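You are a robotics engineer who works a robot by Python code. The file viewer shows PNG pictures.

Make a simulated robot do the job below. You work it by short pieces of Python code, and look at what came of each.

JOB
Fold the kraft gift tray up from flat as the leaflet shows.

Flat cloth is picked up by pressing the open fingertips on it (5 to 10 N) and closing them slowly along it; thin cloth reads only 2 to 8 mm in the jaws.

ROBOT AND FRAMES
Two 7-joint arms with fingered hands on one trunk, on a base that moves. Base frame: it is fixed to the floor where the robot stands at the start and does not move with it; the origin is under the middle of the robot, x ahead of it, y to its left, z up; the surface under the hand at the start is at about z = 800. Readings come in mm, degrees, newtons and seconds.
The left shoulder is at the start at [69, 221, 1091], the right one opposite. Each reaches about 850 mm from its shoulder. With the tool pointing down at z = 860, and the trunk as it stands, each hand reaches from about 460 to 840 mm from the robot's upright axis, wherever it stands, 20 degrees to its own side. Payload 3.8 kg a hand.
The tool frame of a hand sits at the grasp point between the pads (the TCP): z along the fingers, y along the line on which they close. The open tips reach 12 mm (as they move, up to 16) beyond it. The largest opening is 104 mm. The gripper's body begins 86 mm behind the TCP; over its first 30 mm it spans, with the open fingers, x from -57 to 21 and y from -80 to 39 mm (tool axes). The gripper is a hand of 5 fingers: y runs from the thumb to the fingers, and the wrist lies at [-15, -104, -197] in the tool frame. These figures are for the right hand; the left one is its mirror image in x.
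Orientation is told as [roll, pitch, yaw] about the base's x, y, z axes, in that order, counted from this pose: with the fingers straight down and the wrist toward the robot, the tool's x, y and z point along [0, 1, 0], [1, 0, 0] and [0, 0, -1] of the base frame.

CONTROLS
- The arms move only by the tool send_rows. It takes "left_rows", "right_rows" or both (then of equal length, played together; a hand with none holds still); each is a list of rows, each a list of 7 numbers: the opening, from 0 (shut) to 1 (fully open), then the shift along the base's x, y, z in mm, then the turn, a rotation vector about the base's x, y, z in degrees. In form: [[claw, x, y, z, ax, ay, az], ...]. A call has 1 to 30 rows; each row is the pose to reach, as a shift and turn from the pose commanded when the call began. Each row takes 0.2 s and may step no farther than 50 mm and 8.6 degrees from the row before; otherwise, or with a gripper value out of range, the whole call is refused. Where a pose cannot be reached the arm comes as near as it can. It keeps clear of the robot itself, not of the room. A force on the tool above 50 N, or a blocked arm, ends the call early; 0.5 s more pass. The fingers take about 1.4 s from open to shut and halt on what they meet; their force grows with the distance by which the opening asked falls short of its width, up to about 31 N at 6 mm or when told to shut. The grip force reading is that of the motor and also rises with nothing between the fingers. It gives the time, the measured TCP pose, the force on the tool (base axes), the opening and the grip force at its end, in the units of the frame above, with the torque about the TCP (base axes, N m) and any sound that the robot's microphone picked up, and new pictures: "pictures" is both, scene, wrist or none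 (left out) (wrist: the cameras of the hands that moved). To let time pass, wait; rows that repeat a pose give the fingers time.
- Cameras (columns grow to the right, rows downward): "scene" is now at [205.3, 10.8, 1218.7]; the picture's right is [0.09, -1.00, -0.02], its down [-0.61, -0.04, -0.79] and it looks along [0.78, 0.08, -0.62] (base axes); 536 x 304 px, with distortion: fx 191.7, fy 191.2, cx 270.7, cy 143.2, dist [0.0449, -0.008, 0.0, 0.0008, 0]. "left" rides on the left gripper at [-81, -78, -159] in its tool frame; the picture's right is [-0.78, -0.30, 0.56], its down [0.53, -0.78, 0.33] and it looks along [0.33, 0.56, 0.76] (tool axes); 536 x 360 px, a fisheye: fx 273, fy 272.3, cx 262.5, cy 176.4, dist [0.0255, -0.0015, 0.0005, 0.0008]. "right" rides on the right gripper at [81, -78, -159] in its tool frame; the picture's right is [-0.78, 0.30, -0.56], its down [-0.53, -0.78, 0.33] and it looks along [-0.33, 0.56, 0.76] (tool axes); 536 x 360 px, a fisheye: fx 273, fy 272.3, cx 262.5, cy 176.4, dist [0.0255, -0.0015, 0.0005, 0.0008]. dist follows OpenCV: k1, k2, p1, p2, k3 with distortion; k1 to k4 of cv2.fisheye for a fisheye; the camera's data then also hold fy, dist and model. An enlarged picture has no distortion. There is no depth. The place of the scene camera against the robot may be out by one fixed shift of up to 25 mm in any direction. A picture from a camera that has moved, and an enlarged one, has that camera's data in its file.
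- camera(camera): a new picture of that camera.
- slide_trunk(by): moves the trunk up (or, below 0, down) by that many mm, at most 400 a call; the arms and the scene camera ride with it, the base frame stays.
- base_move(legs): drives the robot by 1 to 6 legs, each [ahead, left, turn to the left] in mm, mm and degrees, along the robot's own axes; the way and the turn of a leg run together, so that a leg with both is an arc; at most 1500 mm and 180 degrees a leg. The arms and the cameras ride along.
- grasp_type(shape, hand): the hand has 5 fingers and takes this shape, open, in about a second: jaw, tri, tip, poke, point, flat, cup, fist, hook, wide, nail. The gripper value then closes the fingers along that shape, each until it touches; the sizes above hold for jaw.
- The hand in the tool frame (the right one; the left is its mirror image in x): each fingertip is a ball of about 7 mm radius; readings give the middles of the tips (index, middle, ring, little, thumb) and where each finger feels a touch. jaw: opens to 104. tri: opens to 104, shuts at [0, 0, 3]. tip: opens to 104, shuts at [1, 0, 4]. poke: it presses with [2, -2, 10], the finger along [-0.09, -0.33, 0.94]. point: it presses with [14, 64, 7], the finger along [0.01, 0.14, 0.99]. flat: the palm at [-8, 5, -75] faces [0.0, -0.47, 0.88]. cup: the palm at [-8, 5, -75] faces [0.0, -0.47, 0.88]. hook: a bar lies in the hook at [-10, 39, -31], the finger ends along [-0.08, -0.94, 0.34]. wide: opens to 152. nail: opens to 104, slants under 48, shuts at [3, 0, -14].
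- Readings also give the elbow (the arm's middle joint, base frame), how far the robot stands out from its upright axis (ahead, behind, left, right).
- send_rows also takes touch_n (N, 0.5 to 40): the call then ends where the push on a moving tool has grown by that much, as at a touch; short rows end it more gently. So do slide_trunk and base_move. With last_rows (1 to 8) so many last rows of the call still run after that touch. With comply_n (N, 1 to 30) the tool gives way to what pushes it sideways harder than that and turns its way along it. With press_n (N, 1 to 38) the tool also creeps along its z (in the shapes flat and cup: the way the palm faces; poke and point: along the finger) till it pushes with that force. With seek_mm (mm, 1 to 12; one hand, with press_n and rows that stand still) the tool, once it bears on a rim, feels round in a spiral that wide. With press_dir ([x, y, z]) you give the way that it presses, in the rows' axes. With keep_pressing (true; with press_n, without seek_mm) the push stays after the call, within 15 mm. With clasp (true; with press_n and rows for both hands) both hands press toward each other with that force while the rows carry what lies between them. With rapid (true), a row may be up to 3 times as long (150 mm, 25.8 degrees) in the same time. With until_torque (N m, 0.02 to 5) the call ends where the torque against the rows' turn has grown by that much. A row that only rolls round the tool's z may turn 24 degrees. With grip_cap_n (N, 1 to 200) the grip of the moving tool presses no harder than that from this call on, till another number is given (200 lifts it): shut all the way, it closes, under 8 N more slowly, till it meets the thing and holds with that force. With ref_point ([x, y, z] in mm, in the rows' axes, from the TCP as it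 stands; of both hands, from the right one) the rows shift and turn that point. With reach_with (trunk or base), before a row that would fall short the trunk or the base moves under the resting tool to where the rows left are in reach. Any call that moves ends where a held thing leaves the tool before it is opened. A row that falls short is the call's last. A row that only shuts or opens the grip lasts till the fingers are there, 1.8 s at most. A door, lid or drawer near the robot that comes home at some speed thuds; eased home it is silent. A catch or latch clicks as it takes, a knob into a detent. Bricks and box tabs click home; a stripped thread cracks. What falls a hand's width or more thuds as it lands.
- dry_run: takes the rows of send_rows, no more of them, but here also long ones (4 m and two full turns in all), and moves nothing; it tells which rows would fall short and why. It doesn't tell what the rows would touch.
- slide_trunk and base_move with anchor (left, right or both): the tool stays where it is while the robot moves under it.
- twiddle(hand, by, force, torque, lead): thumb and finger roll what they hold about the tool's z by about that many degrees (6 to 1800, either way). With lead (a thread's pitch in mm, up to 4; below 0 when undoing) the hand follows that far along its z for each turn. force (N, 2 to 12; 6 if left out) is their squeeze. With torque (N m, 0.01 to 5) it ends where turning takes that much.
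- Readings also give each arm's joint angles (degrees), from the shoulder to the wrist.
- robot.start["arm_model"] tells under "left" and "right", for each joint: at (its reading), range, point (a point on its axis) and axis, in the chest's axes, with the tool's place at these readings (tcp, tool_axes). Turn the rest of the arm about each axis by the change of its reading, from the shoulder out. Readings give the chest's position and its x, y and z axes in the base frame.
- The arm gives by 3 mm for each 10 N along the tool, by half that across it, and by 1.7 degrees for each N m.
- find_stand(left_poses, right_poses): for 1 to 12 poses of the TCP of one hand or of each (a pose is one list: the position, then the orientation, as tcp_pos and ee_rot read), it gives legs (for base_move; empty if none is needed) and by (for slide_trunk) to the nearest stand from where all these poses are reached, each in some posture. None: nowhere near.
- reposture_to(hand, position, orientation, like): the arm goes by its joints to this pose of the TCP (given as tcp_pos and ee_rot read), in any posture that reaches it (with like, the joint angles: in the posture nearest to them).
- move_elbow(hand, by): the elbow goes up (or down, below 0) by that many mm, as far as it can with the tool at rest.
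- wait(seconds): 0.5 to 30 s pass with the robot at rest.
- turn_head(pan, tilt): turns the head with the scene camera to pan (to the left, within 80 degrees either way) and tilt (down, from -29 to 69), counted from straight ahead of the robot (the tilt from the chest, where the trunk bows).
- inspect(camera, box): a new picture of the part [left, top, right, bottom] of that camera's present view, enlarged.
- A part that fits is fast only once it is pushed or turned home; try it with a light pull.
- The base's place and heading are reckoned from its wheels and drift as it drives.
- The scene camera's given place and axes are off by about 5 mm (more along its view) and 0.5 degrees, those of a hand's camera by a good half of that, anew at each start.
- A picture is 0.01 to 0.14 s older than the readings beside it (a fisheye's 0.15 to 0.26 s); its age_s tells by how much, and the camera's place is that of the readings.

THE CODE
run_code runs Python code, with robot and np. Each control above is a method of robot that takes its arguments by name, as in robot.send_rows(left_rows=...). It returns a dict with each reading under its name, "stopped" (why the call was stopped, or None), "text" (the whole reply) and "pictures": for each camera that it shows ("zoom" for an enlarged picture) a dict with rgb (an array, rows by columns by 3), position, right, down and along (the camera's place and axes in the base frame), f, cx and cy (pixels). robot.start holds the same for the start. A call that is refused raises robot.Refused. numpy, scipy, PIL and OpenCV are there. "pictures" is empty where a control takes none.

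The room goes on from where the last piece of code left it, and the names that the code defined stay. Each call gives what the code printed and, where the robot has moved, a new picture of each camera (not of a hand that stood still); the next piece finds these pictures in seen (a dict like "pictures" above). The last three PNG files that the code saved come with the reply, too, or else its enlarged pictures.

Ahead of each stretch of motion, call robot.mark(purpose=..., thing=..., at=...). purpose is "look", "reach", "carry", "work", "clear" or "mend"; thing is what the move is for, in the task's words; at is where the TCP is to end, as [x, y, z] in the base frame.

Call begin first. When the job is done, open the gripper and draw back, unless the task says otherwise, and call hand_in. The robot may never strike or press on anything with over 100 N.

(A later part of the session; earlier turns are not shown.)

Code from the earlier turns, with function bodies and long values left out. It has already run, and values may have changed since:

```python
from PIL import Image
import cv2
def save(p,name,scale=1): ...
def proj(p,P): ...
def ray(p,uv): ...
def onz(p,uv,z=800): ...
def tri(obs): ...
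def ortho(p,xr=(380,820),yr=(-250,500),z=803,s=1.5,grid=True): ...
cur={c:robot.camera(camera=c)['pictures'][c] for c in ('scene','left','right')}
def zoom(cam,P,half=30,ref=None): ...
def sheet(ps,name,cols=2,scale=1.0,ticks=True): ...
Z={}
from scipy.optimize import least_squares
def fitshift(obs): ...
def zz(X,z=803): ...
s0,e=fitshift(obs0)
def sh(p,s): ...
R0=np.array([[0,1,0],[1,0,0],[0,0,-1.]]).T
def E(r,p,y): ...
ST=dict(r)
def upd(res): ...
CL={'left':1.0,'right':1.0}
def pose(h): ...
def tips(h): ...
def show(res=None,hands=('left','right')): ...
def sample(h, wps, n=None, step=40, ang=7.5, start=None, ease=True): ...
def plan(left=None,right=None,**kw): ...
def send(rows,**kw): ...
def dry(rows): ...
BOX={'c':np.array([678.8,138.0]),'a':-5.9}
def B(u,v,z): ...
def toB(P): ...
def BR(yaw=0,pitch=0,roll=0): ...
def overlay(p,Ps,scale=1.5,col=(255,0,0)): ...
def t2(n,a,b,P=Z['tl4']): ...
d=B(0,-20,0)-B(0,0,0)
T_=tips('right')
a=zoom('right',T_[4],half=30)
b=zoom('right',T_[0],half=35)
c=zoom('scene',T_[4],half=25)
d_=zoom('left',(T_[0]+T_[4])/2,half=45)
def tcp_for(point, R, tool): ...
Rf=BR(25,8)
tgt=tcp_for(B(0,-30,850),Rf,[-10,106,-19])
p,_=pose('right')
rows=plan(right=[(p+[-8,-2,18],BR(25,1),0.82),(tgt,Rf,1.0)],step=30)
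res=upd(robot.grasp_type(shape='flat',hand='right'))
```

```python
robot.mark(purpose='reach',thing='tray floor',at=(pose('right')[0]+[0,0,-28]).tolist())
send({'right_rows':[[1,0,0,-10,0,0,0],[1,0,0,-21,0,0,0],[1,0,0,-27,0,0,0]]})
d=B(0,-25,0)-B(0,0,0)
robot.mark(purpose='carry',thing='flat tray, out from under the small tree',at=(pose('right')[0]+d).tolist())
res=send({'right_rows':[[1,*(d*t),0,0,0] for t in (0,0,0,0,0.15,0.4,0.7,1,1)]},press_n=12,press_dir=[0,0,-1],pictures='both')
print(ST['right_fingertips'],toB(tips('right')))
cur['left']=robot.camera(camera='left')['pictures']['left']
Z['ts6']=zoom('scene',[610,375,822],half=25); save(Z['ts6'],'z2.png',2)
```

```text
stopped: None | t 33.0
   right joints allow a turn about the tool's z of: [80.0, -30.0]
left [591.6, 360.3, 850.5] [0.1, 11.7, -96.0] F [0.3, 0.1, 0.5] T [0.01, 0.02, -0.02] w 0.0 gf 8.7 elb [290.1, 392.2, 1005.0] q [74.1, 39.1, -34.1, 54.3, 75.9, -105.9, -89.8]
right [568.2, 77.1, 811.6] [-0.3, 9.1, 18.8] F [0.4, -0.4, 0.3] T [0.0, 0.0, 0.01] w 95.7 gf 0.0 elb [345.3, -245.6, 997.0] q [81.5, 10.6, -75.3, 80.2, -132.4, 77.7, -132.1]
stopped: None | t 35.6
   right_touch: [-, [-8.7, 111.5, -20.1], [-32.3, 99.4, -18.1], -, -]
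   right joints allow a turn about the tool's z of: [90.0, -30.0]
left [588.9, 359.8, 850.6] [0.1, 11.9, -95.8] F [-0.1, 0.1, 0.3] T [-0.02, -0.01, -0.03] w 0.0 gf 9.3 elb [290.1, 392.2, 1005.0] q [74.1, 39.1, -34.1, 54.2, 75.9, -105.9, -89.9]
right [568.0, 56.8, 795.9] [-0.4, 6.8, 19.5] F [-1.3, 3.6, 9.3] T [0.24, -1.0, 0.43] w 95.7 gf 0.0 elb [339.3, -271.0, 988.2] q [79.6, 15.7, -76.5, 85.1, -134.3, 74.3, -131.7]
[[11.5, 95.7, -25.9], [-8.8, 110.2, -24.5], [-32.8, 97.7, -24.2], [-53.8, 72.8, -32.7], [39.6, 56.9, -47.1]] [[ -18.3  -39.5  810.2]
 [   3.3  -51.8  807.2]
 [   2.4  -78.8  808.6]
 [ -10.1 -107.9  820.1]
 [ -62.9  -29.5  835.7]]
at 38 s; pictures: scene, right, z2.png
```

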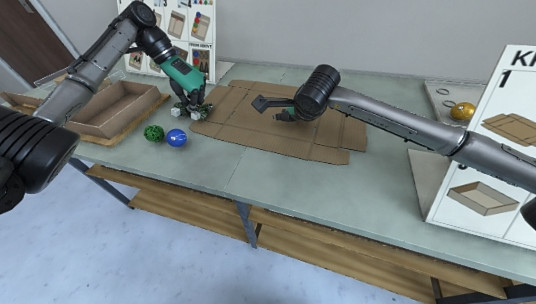

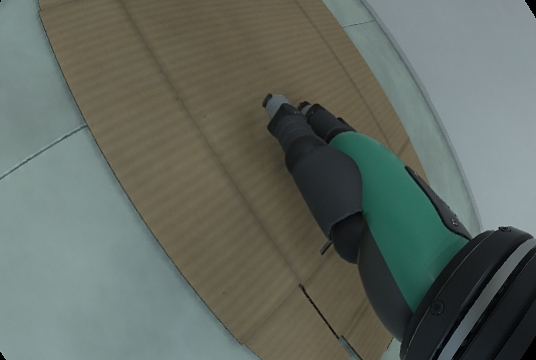

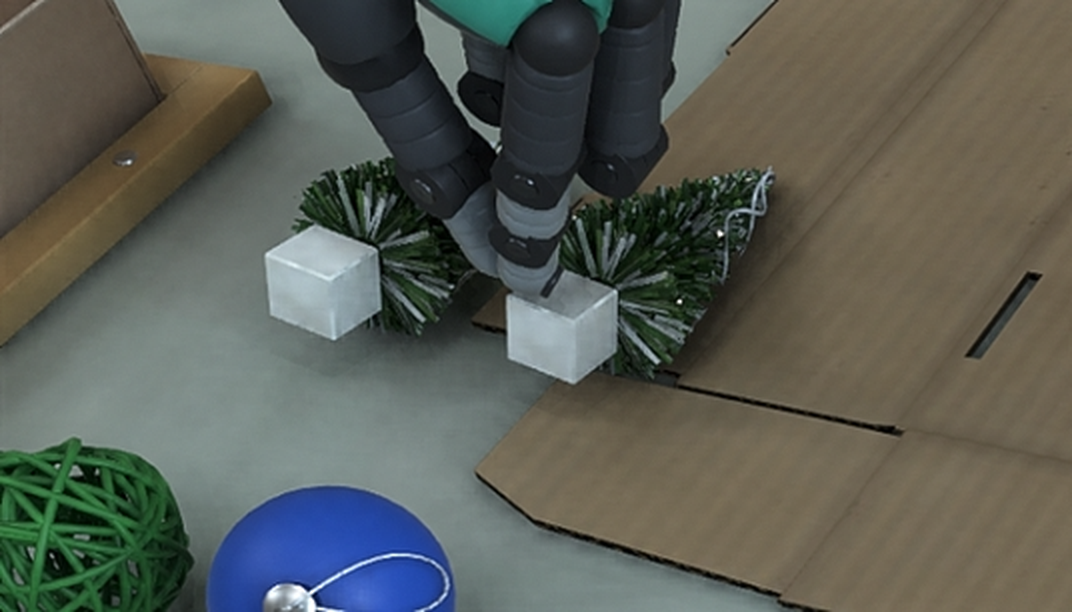

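```python
for k,v in seen.items(): cur[k]=v
def one(h,P,R,c=None):
    p,Q=pose(h); return {h+'_rows':[[CL[h] if c is None else c,*(np.array(P)-p),*np.degrees((R*Q.inv()).as_rotvec())]]}
def rpy(R): return R.as_euler('xyz',degrees=True).tolist()
for du in (-20,-45,-70):
    for name,P,R in (('far',B(du+150,-88+90,800),BR(0,8)),('near',B(du-150,-88+90,800),BR(0,-8))):
        t=robot.dry_run(**one('left',P,R))['text']; print(du,name,P,[l for l in t.split('\n') if 'fingertips' not in l])
f=robot.find_stand(left_poses=[[*B(-20+150,2,800),*rpy(BR(0,8))],[*B(-20-150,2,800),*rpy(BR(0,-8))]]); print(f['text'])
```

```text
-20 far [808.3 126.6 800. ] ['left hand would fall short: row 1 (row 1: the arm is stretched; short by 102.0 mm and 29.0 degrees; the last pose is in reach with the trunk moved by -150.0 mm; with reach_with the robot looks for a place from which the rows are in reach)']
-20 near [509.9 157.5 800. ] ['every row is in reach']
-45 far [783.4 129.2 800. ] ['left hand would fall short: row 1 (row 1: the arm is stretched; short by 53.0 mm and 15.0 degrees; the last pose is in reach with the trunk moved by -100.0 mm; with reach_with the robot looks for a place from which the rows are in reach)']
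-45 near [485. 160. 800.] ['every row is in reach']
-70 far [758.6 131.8 800. ] ['left hand would fall short: row 1 (row 1: the arm is stretched; short by 6.0 mm and 2.0 degrees; the last pose is in reach with the trunk moved by -100.0 mm; with reach_with the robot looks for a place from which the rows are in reach)']
-70 near [460.2 162.6 800. ] ['every row is in reach']
legs: [[150.0, -225.0, 0.0], [0.0, 0.0, -15.0]]
by: 0.0
at 42 s; pictures: scene
```

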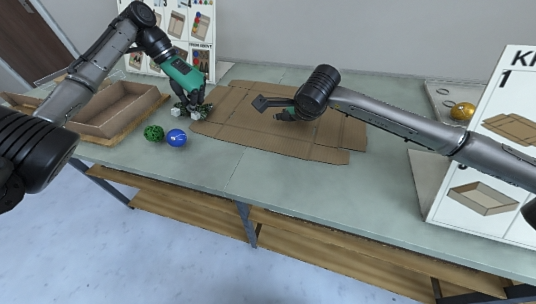

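```python
o=B(0,0,0)
pts_=[(0,0),(0,-8),(-2,-22),(-6,-38),(-14,-52),(-26,-63),(-41,-70),(-57,-73),(-71,-74),(-80,-74),(-84,-74),(-84,-74)]
robot.mark(purpose='carry',thing='flat tray, out from under the small tree and nearer',at=(pose('right')[0]+B(-84,-74,0)-o).tolist())
rows={'right_rows':[[1,*(B(u,v,0)-o),0,0,0] for u,v in pts_]}
dry(rows)
res=send(rows,press_n=11,press_dir=[0,0,-1],pictures='both')
print(toB(tips('right')))
cur['left']=robot.camera(camera='left')['pictures']['left']
Image.fromarray(ortho(sh(cur['scene'],s0),xr=(350,900),yr=(-400,600),s=1.1)).save('o2.png')
```

```text
rows [12] every row is in reach
right fingertips at the last pose, as now bent (base frame): [[565.0, 29.0, 800.0], [581.0, 11.0, 793.0], [580.0, -11.0, 799.0], [567.0, -39.0, 812.0], [523.0, 46.0, 828.0]]
stopped: None | t 46.3
   right_touch: [-, [-11.3, 107.2, -15.9], -, -, -]
   right joints allow a turn about the tool's z of: [320.0, -40.0]
left [589.7, 360.2, 852.0] [0.1, 11.9, -95.9] F [-0.3, -0.3, 0.8] T [0.01, 0.02, 0.01] w 0.0 gf 9.2 elb [290.1, 392.2, 1005.0] q [74.1, 39.1, -34.1, 54.2, 75.9, -105.9, -89.9]
right [480.1, -13.5, 798.5] [-0.5, 6.2, 18.3] F [3.5, -1.5, 11.2] T [0.26, -1.22, -0.27] w 95.7 gf 0.1 elb [304.5, -362.1, 982.4] q [75.3, 34.4, -77.4, 114.4, -137.4, 80.1, -121.2]
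[[ -97.6 -120.3  813.8]
 [ -78.1 -137.2  806.7]
 [ -79.  -158.9  812.6]
 [ -89.1 -189.1  824.2]
 [-142.3 -109.4  838.8]]
at 48 s; pictures: scene, right, o2.png
```

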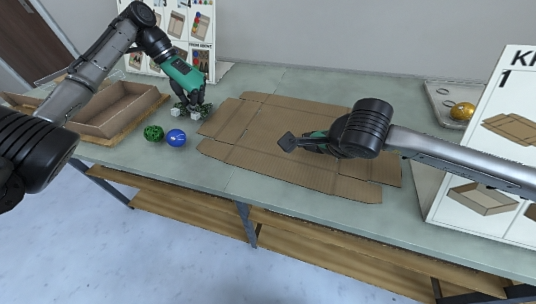

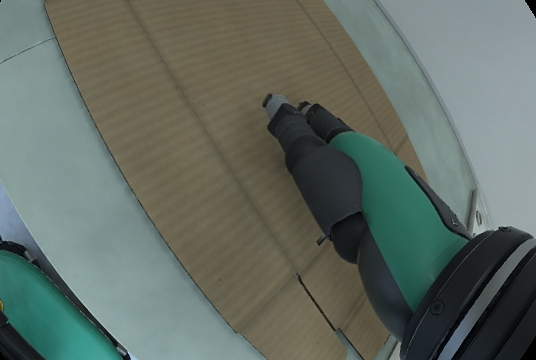

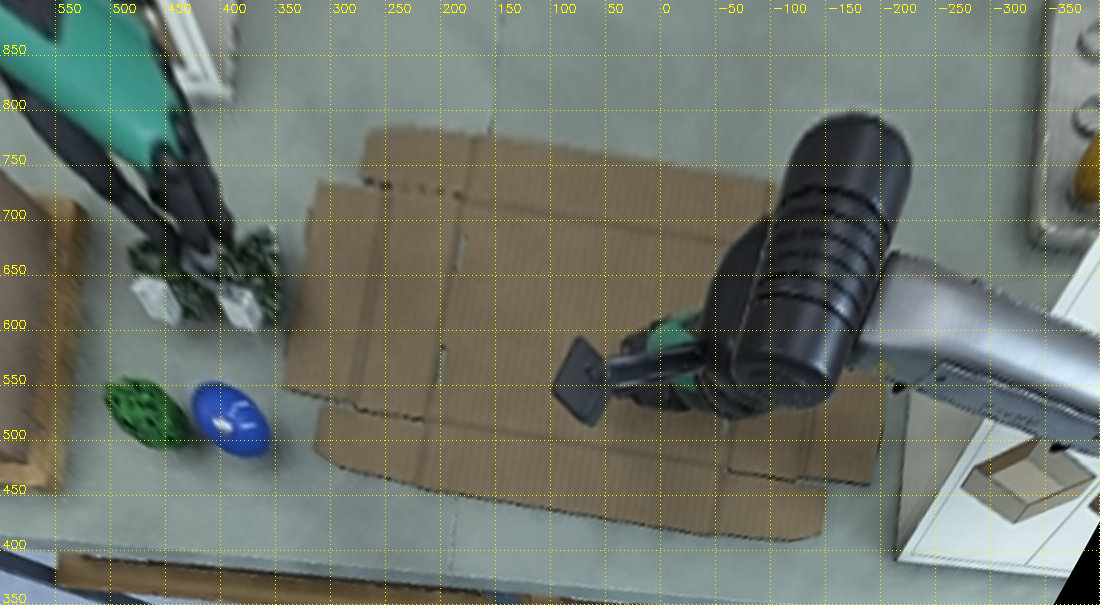

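```python
for k,v in seen.items(): cur[k]=v
BOX.update(c=np.array([598.,52.]),a=-9.4)
def flat_outline():
    L=[]
    for su in (1,-1):
        for sv in (1,-1):
            L.append([(su*u,sv*v) for u,v in ((165,0),(165,136),(162,136),(158.8,208),(148,232.4),(110,232.4),(106,228),(105,136),(102,139),(102,202),(97,202),(97,269),(0,269))])
            L.append([(su*u,sv*v) for u,v in ((73,129.5),(73,133.7),(36.5,133.7),(36.5,129.5),(73,129.5))])
    return [np.array([B(u,v,803) for u,v in l]) for l in L]
def draw(p,lines,scale=2,col=(255,40,40)):
    im=cv2.resize(np.ascontiguousarray(p['rgb']),None,fx=scale,fy=scale,interpolation=cv2.INTER_CUBIC)
    for l in lines:
        l=np.asarray(l); Q=np.vstack([np.linspace(l[i],l[i+1],8) for i in range(len(l)-1)])
        uv=((proj(p,Q)+.5)*scale-.5)
        cv2.polylines(im,[(uv*16).astype(np.int32)],False,col,1,cv2.LINE_AA,4)
    return im
Z['a']=zoom('left',B(-100,170,803),half=85); Z['b']=zoom('right',B(-130,-150,803),half=70); Z['c']=zoom('scene',B(0,150,803),half=50)
Image.fromarray(draw(Z['a'],flat_outline())).save('z1.png'); Image.fromarray(draw(Z['b'],flat_outline())).save('z2.png'); Image.fromarray(draw(sh(Z['c'],s0),flat_outline())).save('z3.png')
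```

```text
at 51 s; pictures: z1.png, z2.png, z3.png
```

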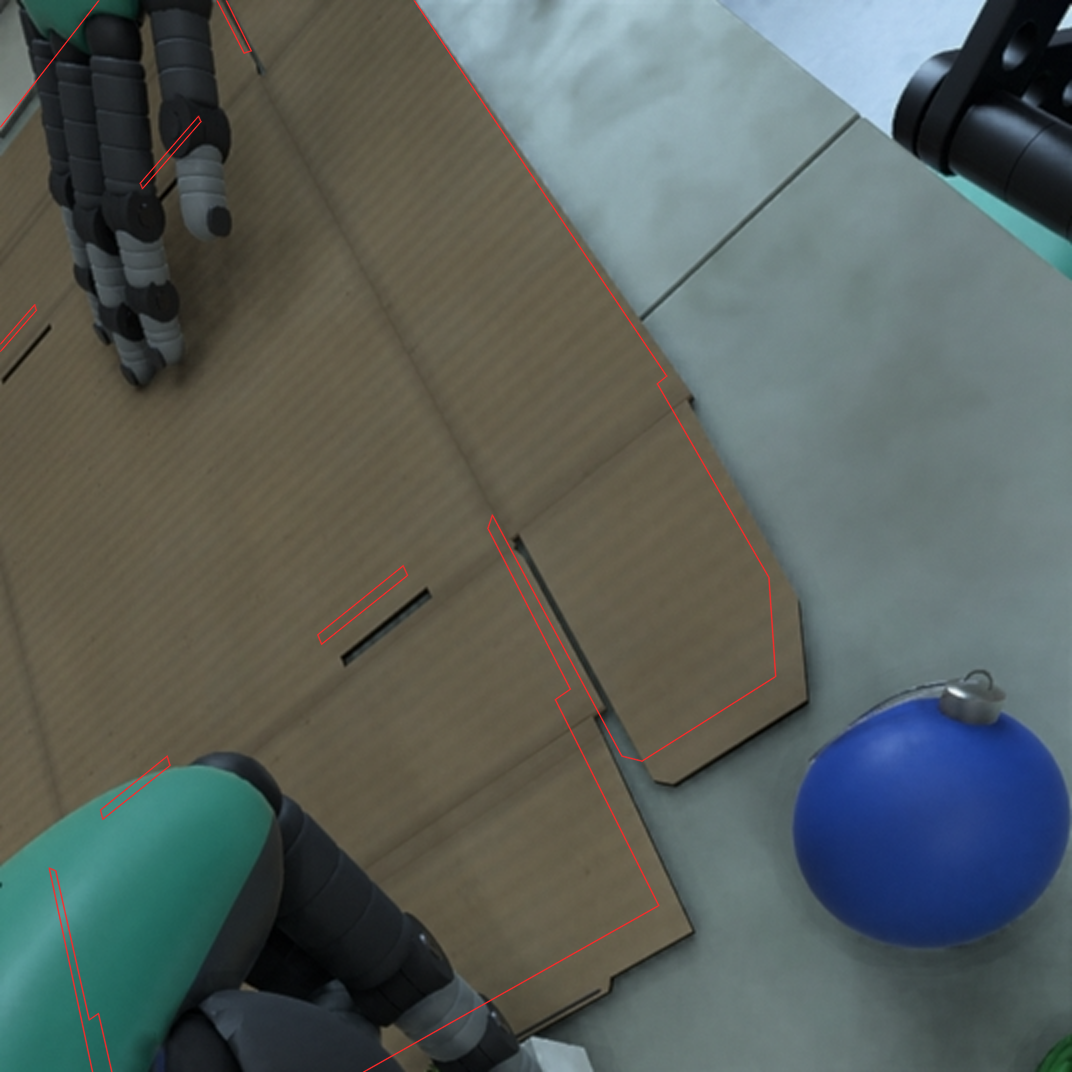

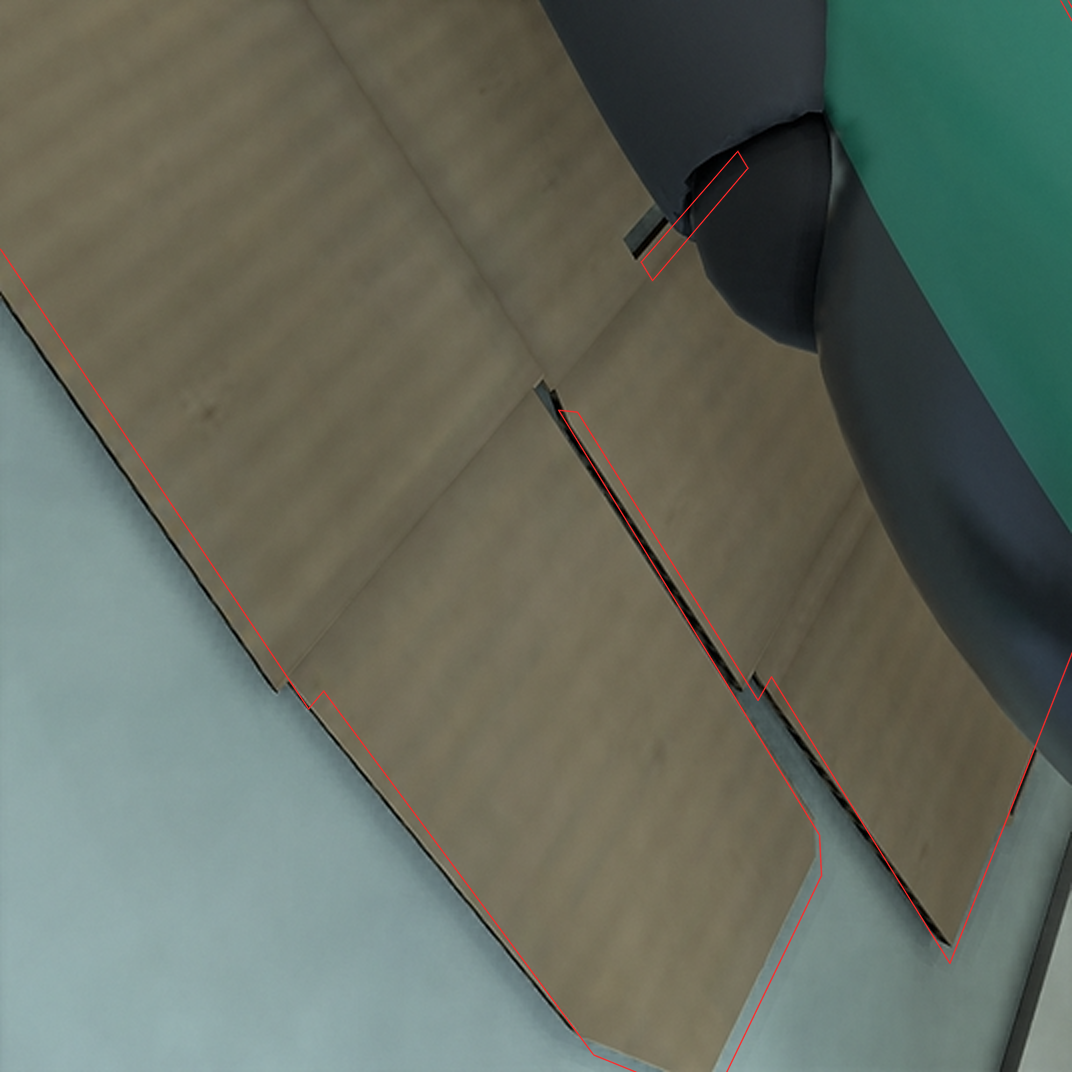

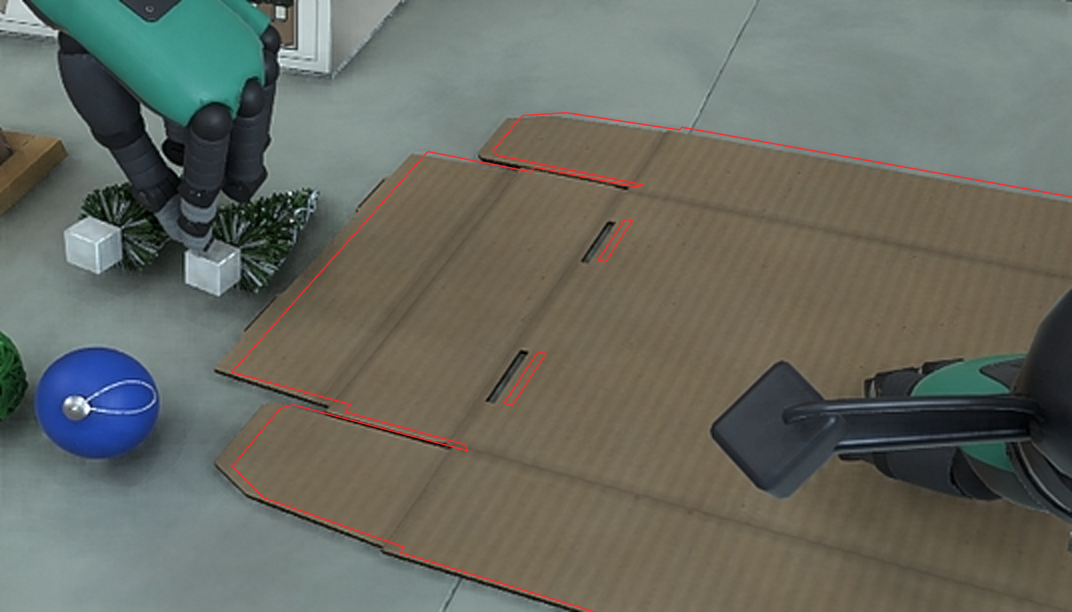

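```python
def fitbox(obs,scale=2):
    Pw=np.array([onz(p,(np.array(uv)+.5)/scale-.5,m[2] if len(m)>2 else 803)[:2] for p,uv,m in obs]); M=np.array([m[:2] for _,_,m in obs],float)
    def f(x):
        a=np.radians(x[2]); Rm=np.array([[np.cos(a),-np.sin(a)],[np.sin(a),np.cos(a)]]); return (M@Rm.T+x[:2]-Pw).ravel()
    r=least_squares(f,[*BOX['c'],BOX['a']]); BOX.update(c=r.x[:2],a=r.x[2]); print(BOX,r.fun.reshape(-1,2).round(1).tolist())
fitbox([(Z['a'],(517,536),(-105,136)),(Z['a'],(694,398),(-165,136)),(Z['a'],(807,701),(-148,232.4)),(Z['a'],(693,930),(-97,269)),(Z['a'],(427,588),(-73,129.5)),
(Z['b'],(543,379),(-105,-136)),(Z['b'],(277,691),(-165,-136)),(Z['b'],(951,945),(-97,-269)),(Z['b'],(623,240),(-73,-129.5))])
print('ball',toB([500,365,827]),'tree cube',toB([592,359,825]),'tip',toB([682,348,809]),'foliage',toB([600,335,823]),'plate',toB([582,-231,803]),toB([391,-215,800]))
startR=(np.array([474.4,-12.8,789.]),E(-0.3,9.1,18.8))
for name,P,R in (('far',B(150,100,800),BR(0,8)),('far0',B(150,100,800),BR(0,0)),('near',B(-160,100,800),BR(0,-8)),('near15',B(-160,100,800),BR(0,-18))):
    t=robot.dry_run(**one('left',P,R))['text']; print(name,P,[l for l in t.split('\n') if 'fingertips' not in l])
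```

```text
{'c': array([597.8,  61.8]), 'a': np.float64(-8.82936378354256)} [[-0.1, -3.8], [-1.2, -4.1], [-1.3, -1.9], [0.2, -1.4], [0.3, -4.5], [-0.6, 2.8], [2.1, 2.3], [-0.2, 7.5], [1.0, 3.2]]
ball [-143.2  284.6  827. ] tree cube [-51.4 292.8 825. ] tip [ 39.2 295.8 809. ] foliage [-39.8 270.3 823. ] plate [  29.3 -291.7  803. ] [-161.9 -305.2  800. ]
far [761.4 137.6 800. ] ['left hand would fall short: row 1 (row 1: the arm is stretched; short by 10.0 mm and 3.0 degrees; the last pose is in reach with the trunk moved by -150.0 mm; with reach_with the robot looks for a place from which the rows are in reach)']
far0 [761.4 137.6 800. ] ['every row is in reach']
near [455.1 185.1 800. ] ['every row is in reach']
near15 [455.1 185.1 800. ] ['every row is in reach']
at 54 s; pictures: scene
```

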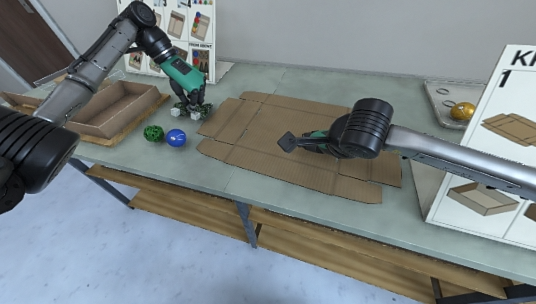

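```python
o=B(0,0,0); d=B(0,-21,0)-o
robot.mark(purpose='carry',thing='flat tray, clear of the small tree',at=(pose('right')[0]+d).tolist())
res=send({'right_rows':[[1,*(d*t),0,0,0] for t in (0.2,0.55,0.85,1)]},press_n=11,press_dir=[0,0,-1])
BOX['c']=BOX['c']+(B(0,-10,0)-o)[:2]
stR=(np.array([474.4,-12.8,789.])+d,E(-0.3,9.1,18.8))
pL,QL=pose('left')
robot.mark(purpose='reach',thing='near long wall (left hand), tray floor (right hand)',at=B(-160,100,860).tolist())
wR=[(stR[0]+[3,2,35],stR[1],1.0),(B(-40,-80,850),BR(27,4),1.0),(B(-5,-85,842),BR(27,0),1.0)]
wL=[(pL+[-3,-8,35],E(0,9,-90),0.2),(B(-120,200,900),BR(-45,0),0.7),(B(-160,100,865),BR(0,-6),1.0)]
n=max(len(sample('left',wL)),len(sample('right',wR,start=stR)))
rows={'left_rows':sample('left',wL,n=n),'right_rows':sample('right',wR,n=n,start=stR)}
dry(rows); send(rows)
for h in ('left','right'):
    res=upd(robot.grasp_type(shape='nail',hand=h)); CL[h]=1.0; print(ST[h+'_fingertips'])
```

```text
stopped: None | t 56.5
   right_touch: [-, [-3.1, 105.7, -14.7], -, -, -]
   right joints allow a turn about the tool's z of: [320.0, -40.0]
left [590.7, 361.5, 852.1] [0.0, 11.8, -95.8] F [0.4, 0.6, -0.4] T [-0.03, 0.02, 0.01] w 0.0 gf 8.7 elb [288.8, 391.8, 1003.3] q [74.1, 39.1, -34.1, 54.2, 75.9, -105.9, -89.8]
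right [474.2, -29.6, 800.1] [-0.2, 6.3, 19.4] F [2.5, 4.5, 10.6] T [0.26, -0.93, 0.32] w 95.7 gf 0.1 elb [292.9, -380.6, 986.1] q [74.9, 38.5, -76.8, 117.0, -136.1, 78.4, -123.0]
rows [14, 14] every row is in reach
left fingertips at the last pose, as now bent (base frame): [[457.0, 171.0, 860.0], [447.0, 183.0, 921.0], [446.0, 201.0, 928.0], [446.0, 212.0, 933.0], [448.0, 176.0, 860.0]]
right fingertips at the last pose, as now bent (base frame): [[667.0, 9.0, 871.0], [682.0, -4.0, 865.0], [681.0, -32.0, 870.0], [666.0, -60.0, 880.0], [621.0, 24.0, 893.0]]
stopped: None | t 60.7
   left joints allow a turn about the tool's z of: [230.0, -40.0]
   right joints allow a turn about the tool's z of: [130.0, -30.0]
left [454.1, 175.7, 863.3] [0.1, -6.2, -9.0] F [-0.1, 0.2, -0.3] T [0.0, -0.01, 0.01] w 98.0 gf 0.0 elb [143.7, 444.5, 908.8] q [26.0, 51.0, -20.1, 140.5, 32.4, -84.9, 40.6]
right [579.1, -32.1, 846.0] [-0.2, -0.3, 18.2] F [0.7, 0.1, -0.7] T [0.01, -0.04, 0.02] w 95.7 gf 0.1 elb [315.1, -359.5, 1003.9] q [81.0, 33.4, -73.3, 100.9, -133.5, 71.9, -131.9]
[[0.0, 60.2, 1.7], [8.5, -4.1, -47.6], [24.8, -7.7, -55.4], [36.1, -7.9, -61.8], [-0.2, -60.3, 2.0]]
[[-0.4, 59.0, 2.0], [-9.0, -3.8, -45.6], [-25.3, -6.1, -49.3], [-39.5, -9.3, -56.0], [10.1, -53.2, 3.7]]
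at 64 s; pictures: scene, right, left
```

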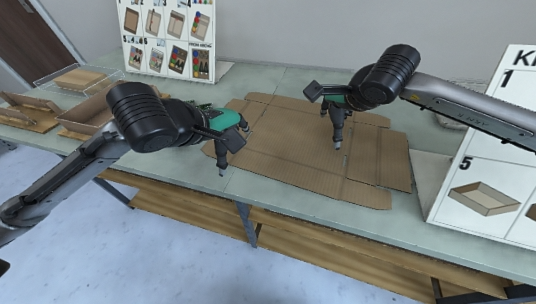

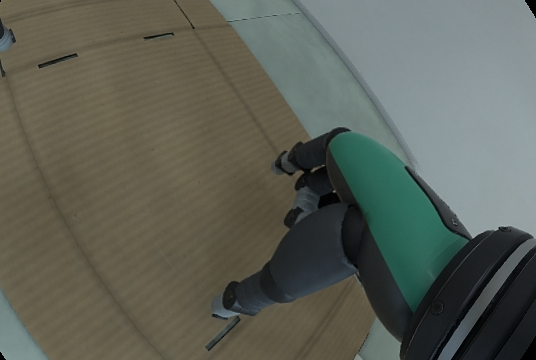

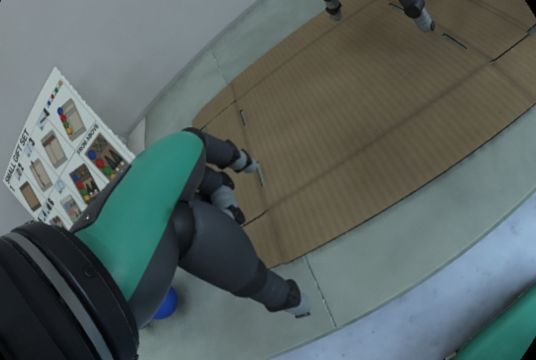

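```python
for k,v in seen.items(): cur[k]=v
Z['a']=zoom('left',B(-120,90,803),half=70); Z['b']=zoom('right',B(0,110,803),half=100)
Image.fromarray(draw(Z['a'],flat_outline())).save('z1.png'); Image.fromarray(draw(Z['b'],flat_outline())).save('z2.png')
Z['c']=zoom('left',B(-100,-130,803),half=50); Image.fromarray(draw(Z['c'],flat_outline())).save('z3.png')
```

```text
at 68 s; pictures: z1.png, z2.png, z3.png
```

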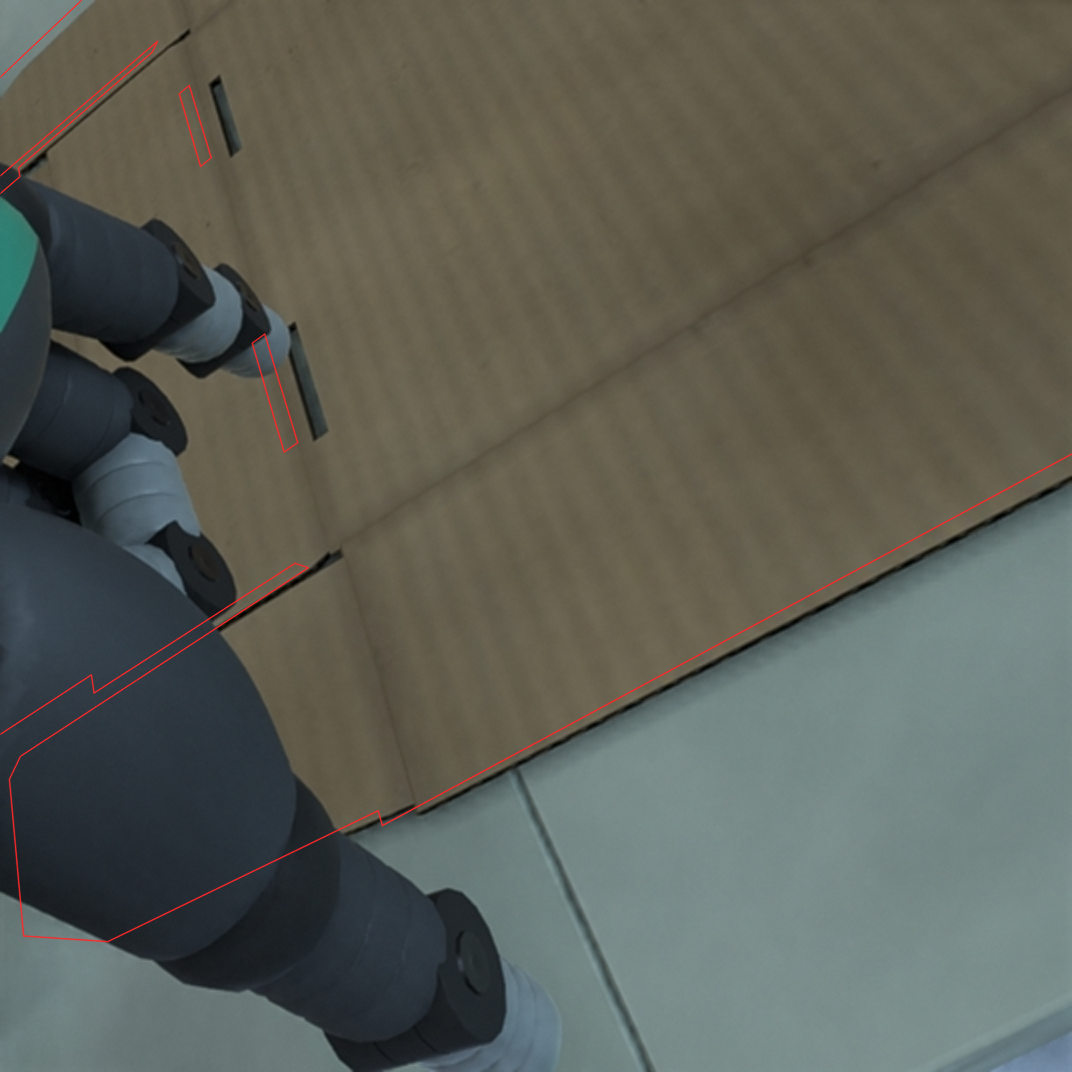

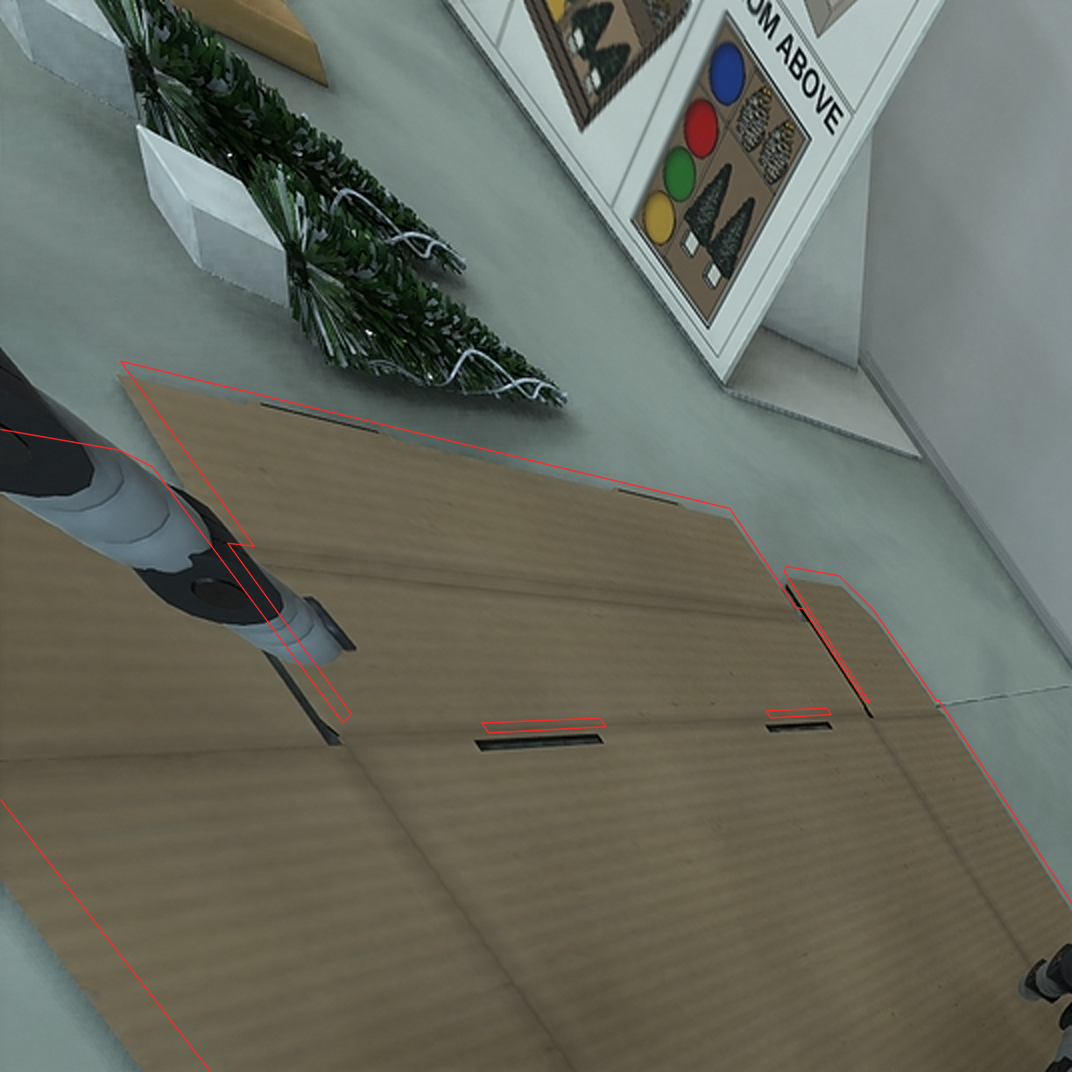

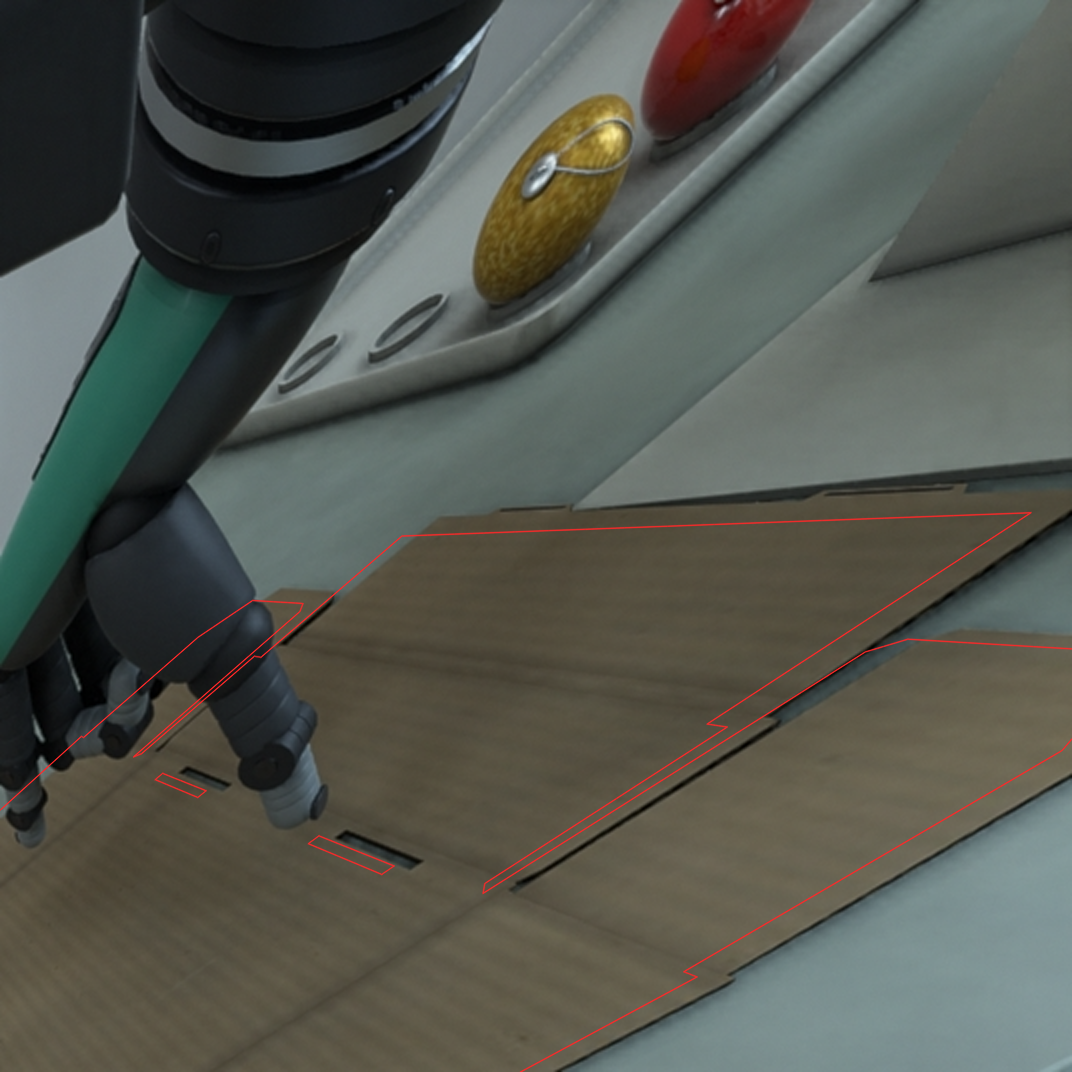

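```python
fitbox([(Z['a'],(342,550),(-105,136)),(Z['a'],(418,810),(-165,136)),(Z['a'],(328,431),(-73,129.5)),(Z['a'],(190,31),(105,136)),
(Z['b'],(341,741),(-105,136)),(Z['b'],(873,717),(105,136)),(Z['b'],(118,377),(-97,269)),(Z['c'],(511,888),(-105,-136)),(Z['c'],(735,979),(-165,-136))])
h2=lambda a:(np.array(a)+.5)/2-.5
print(tri([(Z['a'],h2((342,550))),(Z['b'],h2((341,741)))]))
robot.mark(purpose='reach',thing='near long wall (left hand), tray floor (right hand)',at=B(-158,95,822).tolist())
rows=plan(left=[(B(-158,95,822),BR(0,-8),0.36)],right=[(B(-3,-82,818),BR(27,0),0.72)],step=20); dry(rows)
send(rows)
print(ST['left_fingertips'],ST['right_fingertips']); print(toB(tips('left'))[[0,4]],toB(tips('right'))[[0,4]])
```

```text
{'c': array([590.4,  44.2]), 'a': np.float64(-9.475907347522105)} [[-1.8, 2.3], [-2.1, 2.0], [-0.6, 1.0], [5.9, 2.0], [-0.2, -0.6], [1.3, 0.1], [1.1, -0.5], [-2.2, -2.6], [-1.4, -3.7]]
(array([508.5, 192.3, 806.8]), [0.5203599469769091, 0.5203599469769644])
rows [6, 6] every row is in reach
left fingertips at the last pose, as now bent (base frame): [[508.0, 153.0, 828.0], [441.0, 172.0, 869.0], [440.0, 189.0, 877.0], [440.0, 200.0, 883.0], [392.0, 172.0, 812.0]]
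right fingertips at the last pose, as now bent (base frame): [[630.0, -18.0, 816.0], [573.0, -46.0, 865.0], [575.0, -62.0, 873.0], [578.0, -74.0, 880.0], [518.0, -53.0, 817.0]]
stopped: None | t 70.8
   left joints allow a turn about the tool's z of: [230.0, -50.0]
   right joints allow a turn about the tool's z of: [140.0, -30.0]
left [449.2, 161.4, 822.1] [0.1, -7.8, -9.2] F [-0.4, 0.3, -0.3] T [0.02, 0.01, -0.02] w 40.9 gf 2.0 elb [123.7, 437.8, 901.3] q [20.2, 50.1, -24.6, 139.9, 22.9, -78.6, 42.5]
right [574.3, -35.1, 817.3] [0.3, 0.2, 17.7] F [-0.1, 0.4, -1.0] T [-0.02, -0.03, -0.03] w 77.3 gf 11.1 elb [306.2, -363.7, 997.2] q [78.4, 34.3, -74.7, 101.1, -135.6, 69.5, -130.5]
[[-1.5, 27.2, -13.7], [8.8, -4.2, -46.9], [24.8, -7.7, -55.4], [36.1, -7.9, -61.8], [-0.9, -28.9, -15.1]] [[0.1, 39.3, 5.5], [-8.7, -4.3, -48.5], [-24.7, -7.3, -56.3], [-35.6, -8.4, -63.1], [-0.1, -40.5, 4.1]]
[[-133.5   91.   839.4]
 [-189.2   91.3  833.1]] [[ 32.1 -62.8 811.7]
 [-38.8 -99.4 813.3]]
at 71 s; pictures: scene, right, left
```

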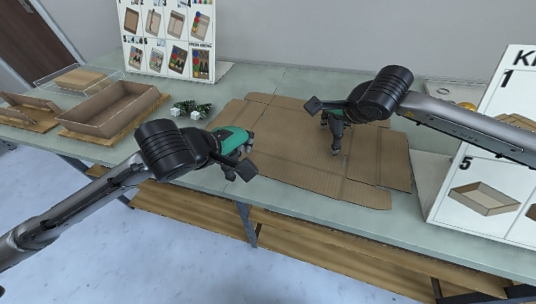

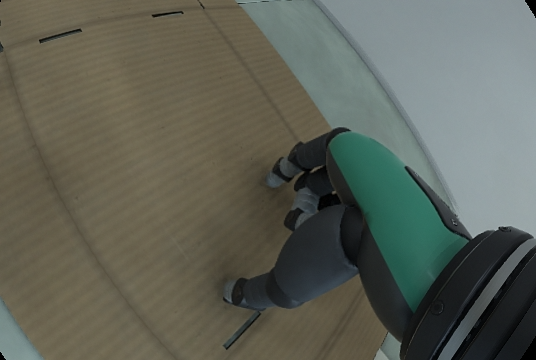

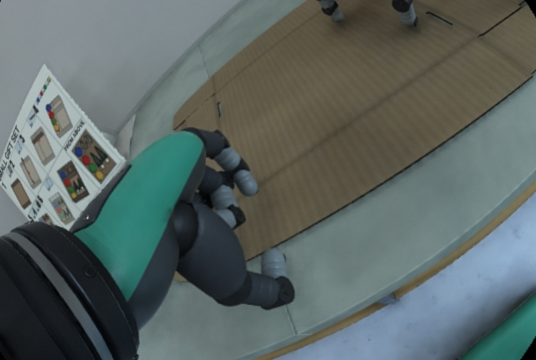

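```python
robot.mark(purpose='work',thing='tray floor (hold it down)',at=B(-3,-82,813).tolist())
res=send({'right_rows':[[0.72,0,0,-2,0,0,0]]*6},press_n=16,keep_pressing=True)
for c in ('left','right','scene'): cur[c]=robot.camera(camera=c)['pictures'][c]
print(ST['left_fingertips'],ST['right_fingertips'])
T_=tips('left')
a=zoom('left',T_[4],half=45); b=zoom('right',T_[4],half=30); c=zoom('scene',T_[4],half=25); d_=zoom('left',T_[0],half=45)
sheet([a,b,c,d_],'s.png'); print(proj(cur['right'],T_[[0,4]]))
```

```text
stopped: None | t 72.3
   right_touch: [[3.2, 47.4, 11.4], -, -, -, [3.1, -51.0, 11.1]]
   right joints allow a turn about the tool's z of: [140.0, -30.0]
left [449.4, 161.6, 822.9] [0.2, -7.9, -9.2] F [-0.7, 0.0, 0.1] T [-0.02, 0.0, -0.05] w 37.3 gf 0.0 elb [123.7, 437.8, 901.3] q [20.1, 50.1, -24.6, 139.8, 22.9, -78.5, 42.4]
right [575.6, -34.1, 813.0] [0.4, 0.0, 17.6] F [0.9, -1.9, 15.9] T [-0.06, 0.26, 0.01] w 71.7 gf 0.1 elb [308.5, -362.8, 993.0] q [78.0, 34.1, -74.9, 100.4, -136.1, 68.7, -130.4]
[[-2.7, 26.3, -13.6], [8.8, -4.2, -46.9], [25.0, -7.8, -55.1], [36.3, -8.7, -61.4], [-3.1, -26.5, -15.4]] [[0.3, 44.5, 2.8], [-9.2, -3.7, -47.0], [-24.5, -6.4, -54.7], [-37.4, -8.0, -61.5], [0.2, -44.9, 3.1]]
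s.png tile 536 536
[[ -42.8   73.7]
 [-114.7  120.9]]
at 72 s; pictures: scene, right, left, s.png
```

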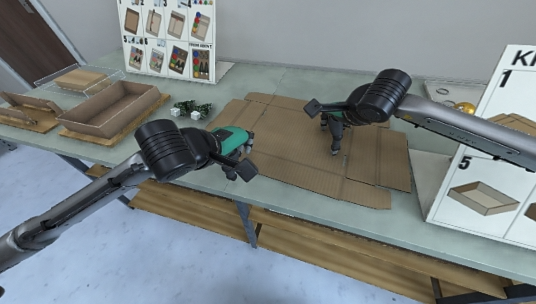

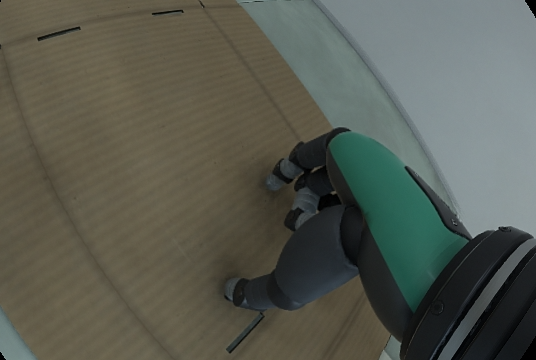

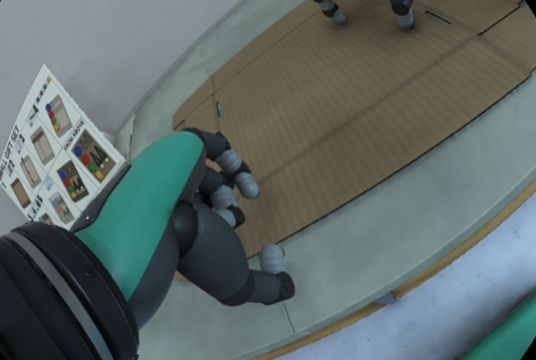

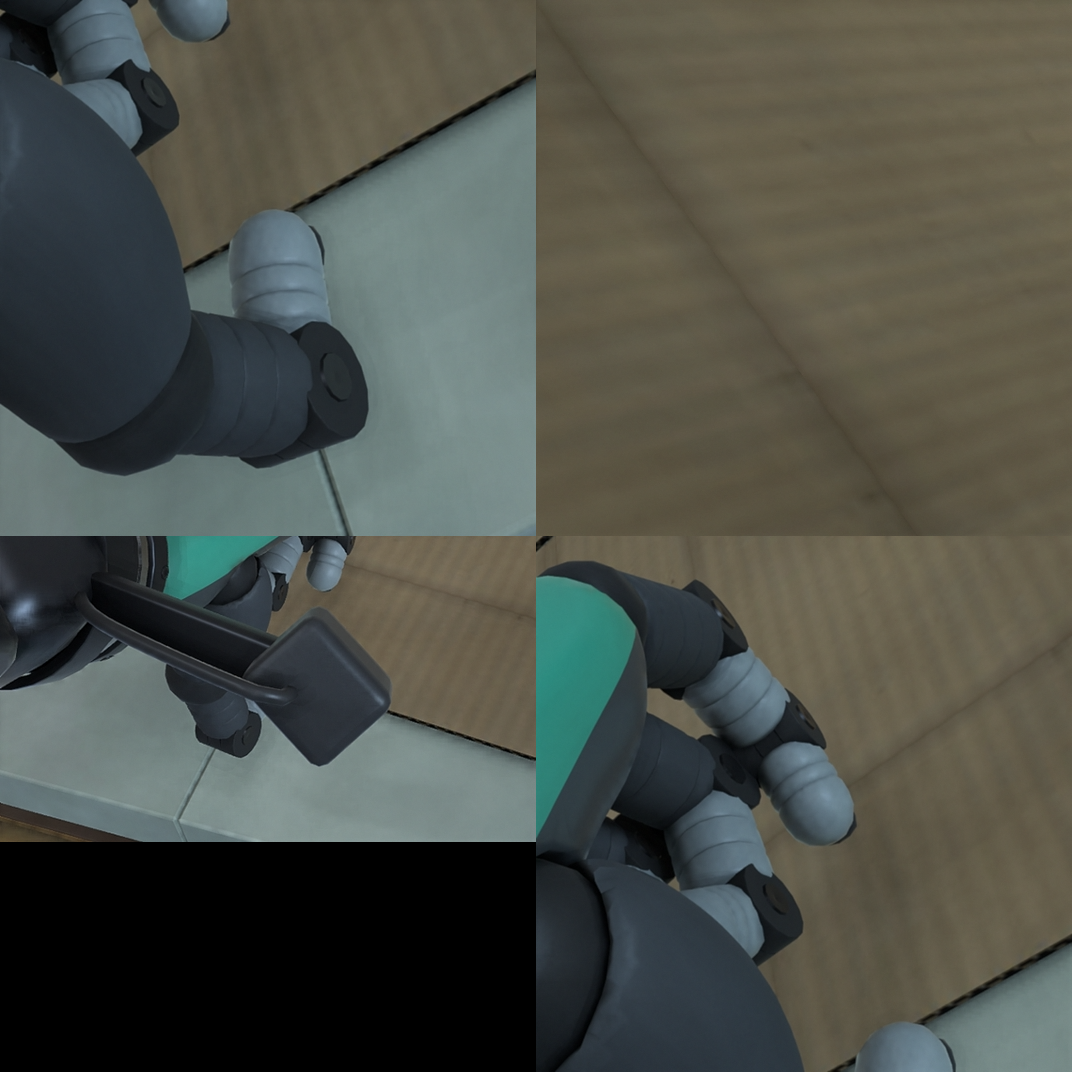

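```python
pL,QL=pose('left'); M=QL.as_matrix()@R0
def ontool(p,uv,x,h='left'):
    P,Q=pose(h); M=Q.as_matrix()@R0
    o=M.T@(p['position']-P); D=M.T@ray(p,uv); return o+D*(x-o[0])/D[0]
print('proj thumb',proj(a,tips('left')[4]),'index',proj(d_,tips('left')[0]))
for n,uv,x in (('thumb tip',(277,257),-3),('IP axis cap',(337,376),-13),('nail front',(313,227),-8),('nail back',(324,262),-9),('knuckle',(362,428),-12)): print(n,ontool(a,uv,x))
for n,uv,x in (('index tip',(817-536,805-536),-2.7),('DIP cap',(804-536,722-536),-11),('PIP cap',(722-536,613-536),-12),('nail',(853-536,826-536),-6)): print(n,ontool(d_,uv,x))
```

```text
proj thumb [268.2 255.8] index [275.1 266.1]
thumb tip [ -3.  -26.3 -12.5]
IP axis cap [-13.  -49.9 -25.8]
nail front [ -8.  -22.5  -6. ]
nail back [ -9.  -29.6  -8.8]
knuckle [-12.  -56.6 -21.8]
index tip [ -2.7  26.3 -11.8]
DIP cap [-11.   35.7 -22.1]
PIP cap [-12.   51.6 -40.3]
nail [-6.  21.  -7.2]
at 72 s; pictures: none, as the robot has not moved
```

```python
CL['left']=0.36
robot.mark(purpose='reach',thing='near long wall',at=B(-150,90,798).tolist())
rows=plan(left=[(B(-151,90,804),BR(0,-10),0.36)],step=10); send(rows)
res=send({'left_rows':[[0.36,0,0,-z,0,0,0] for z in (2,4,6,8,10,12)]},touch_n=2.5,pictures='wrist')
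print(toB(tips('left'))[[0,4]],ST['left_fingertips'])
T_=tips('left'); a=zoom('left',T_[4],half=45); Image.fromarray(draw(a,flat_outline(),1.5)).save('z1.png')
```

```text
stopped: None | t 74.3
   right_touch: [[3.3, 50.2, 10.8], -, -, -, [3.1, -50.2, 11.1]]
   left joints allow a turn about the tool's z of: [230.0, -80.0]
left [456.5, 159.4, 803.6] [-0.4, -10.0, -9.5] F [-0.5, 0.8, 0.0] T [0.04, 0.0, 0.03] w 37.3 gf 0.2 elb [110.6, 437.9, 895.0] q [17.1, 49.8, -25.7, 137.6, 18.6, -72.2, 42.7]
right [575.4, -34.0, 813.0] [0.6, -0.1, 17.7] F [1.9, -1.5, 15.0] T [-0.08, 0.37, 0.01] w 72.7 gf 0.1 elb [308.5, -362.8, 993.0] q [78.0, 34.1, -74.9, 100.4, -136.0, 68.7, -130.6]
stopped: stopped in row 5 (left hand): the force on the tool changed by as much as was asked; the commanded pose now lies on the row's line, as far along as the tool got | t 75.8
   left_touch: [-, -, -, -, [2.2, -28.9, -8.3]]
   right_touch: [-, -, -, -, [2.0, -54.3, 10.0]]
   left joints allow a turn about the tool's z of: [230.0, -90.0]
   stopped in row 5 (left hand): the force on the tool changed by as much as was asked; the commanded pose now lies on the row's line, as far along as the tool got
left [457.2, 158.7, 797.9] [-0.5, -9.9, -9.5] F [-0.3, -0.2, 1.9] T [0.03, 0.07, 0.0] w 37.6 gf 0.0 elb [112.1, 436.6, 898.6] q [16.4, 49.9, -25.8, 137.3, 18.0, -71.5, 42.9]
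right [576.3, -32.8, 812.0] [0.6, 0.5, 17.8] F [2.6, 2.5, 13.4] T [-0.19, 0.7, -0.04] w 78.5 gf 0.1 elb [306.8, -359.5, 994.4] q [78.1, 33.8, -74.9, 100.0, -135.5, 68.9, -130.7]
[[-126.6   88.4  815.8]
 [-179.    88.1  808.5]] [[-2.7, 26.3, -13.6], [8.8, -4.2, -46.9], [25.0, -7.8, -55.1], [36.3, -8.7, -61.4], [-3.1, -26.5, -15.4]]
at 76 s; pictures: scene, right, left, z1.png
```

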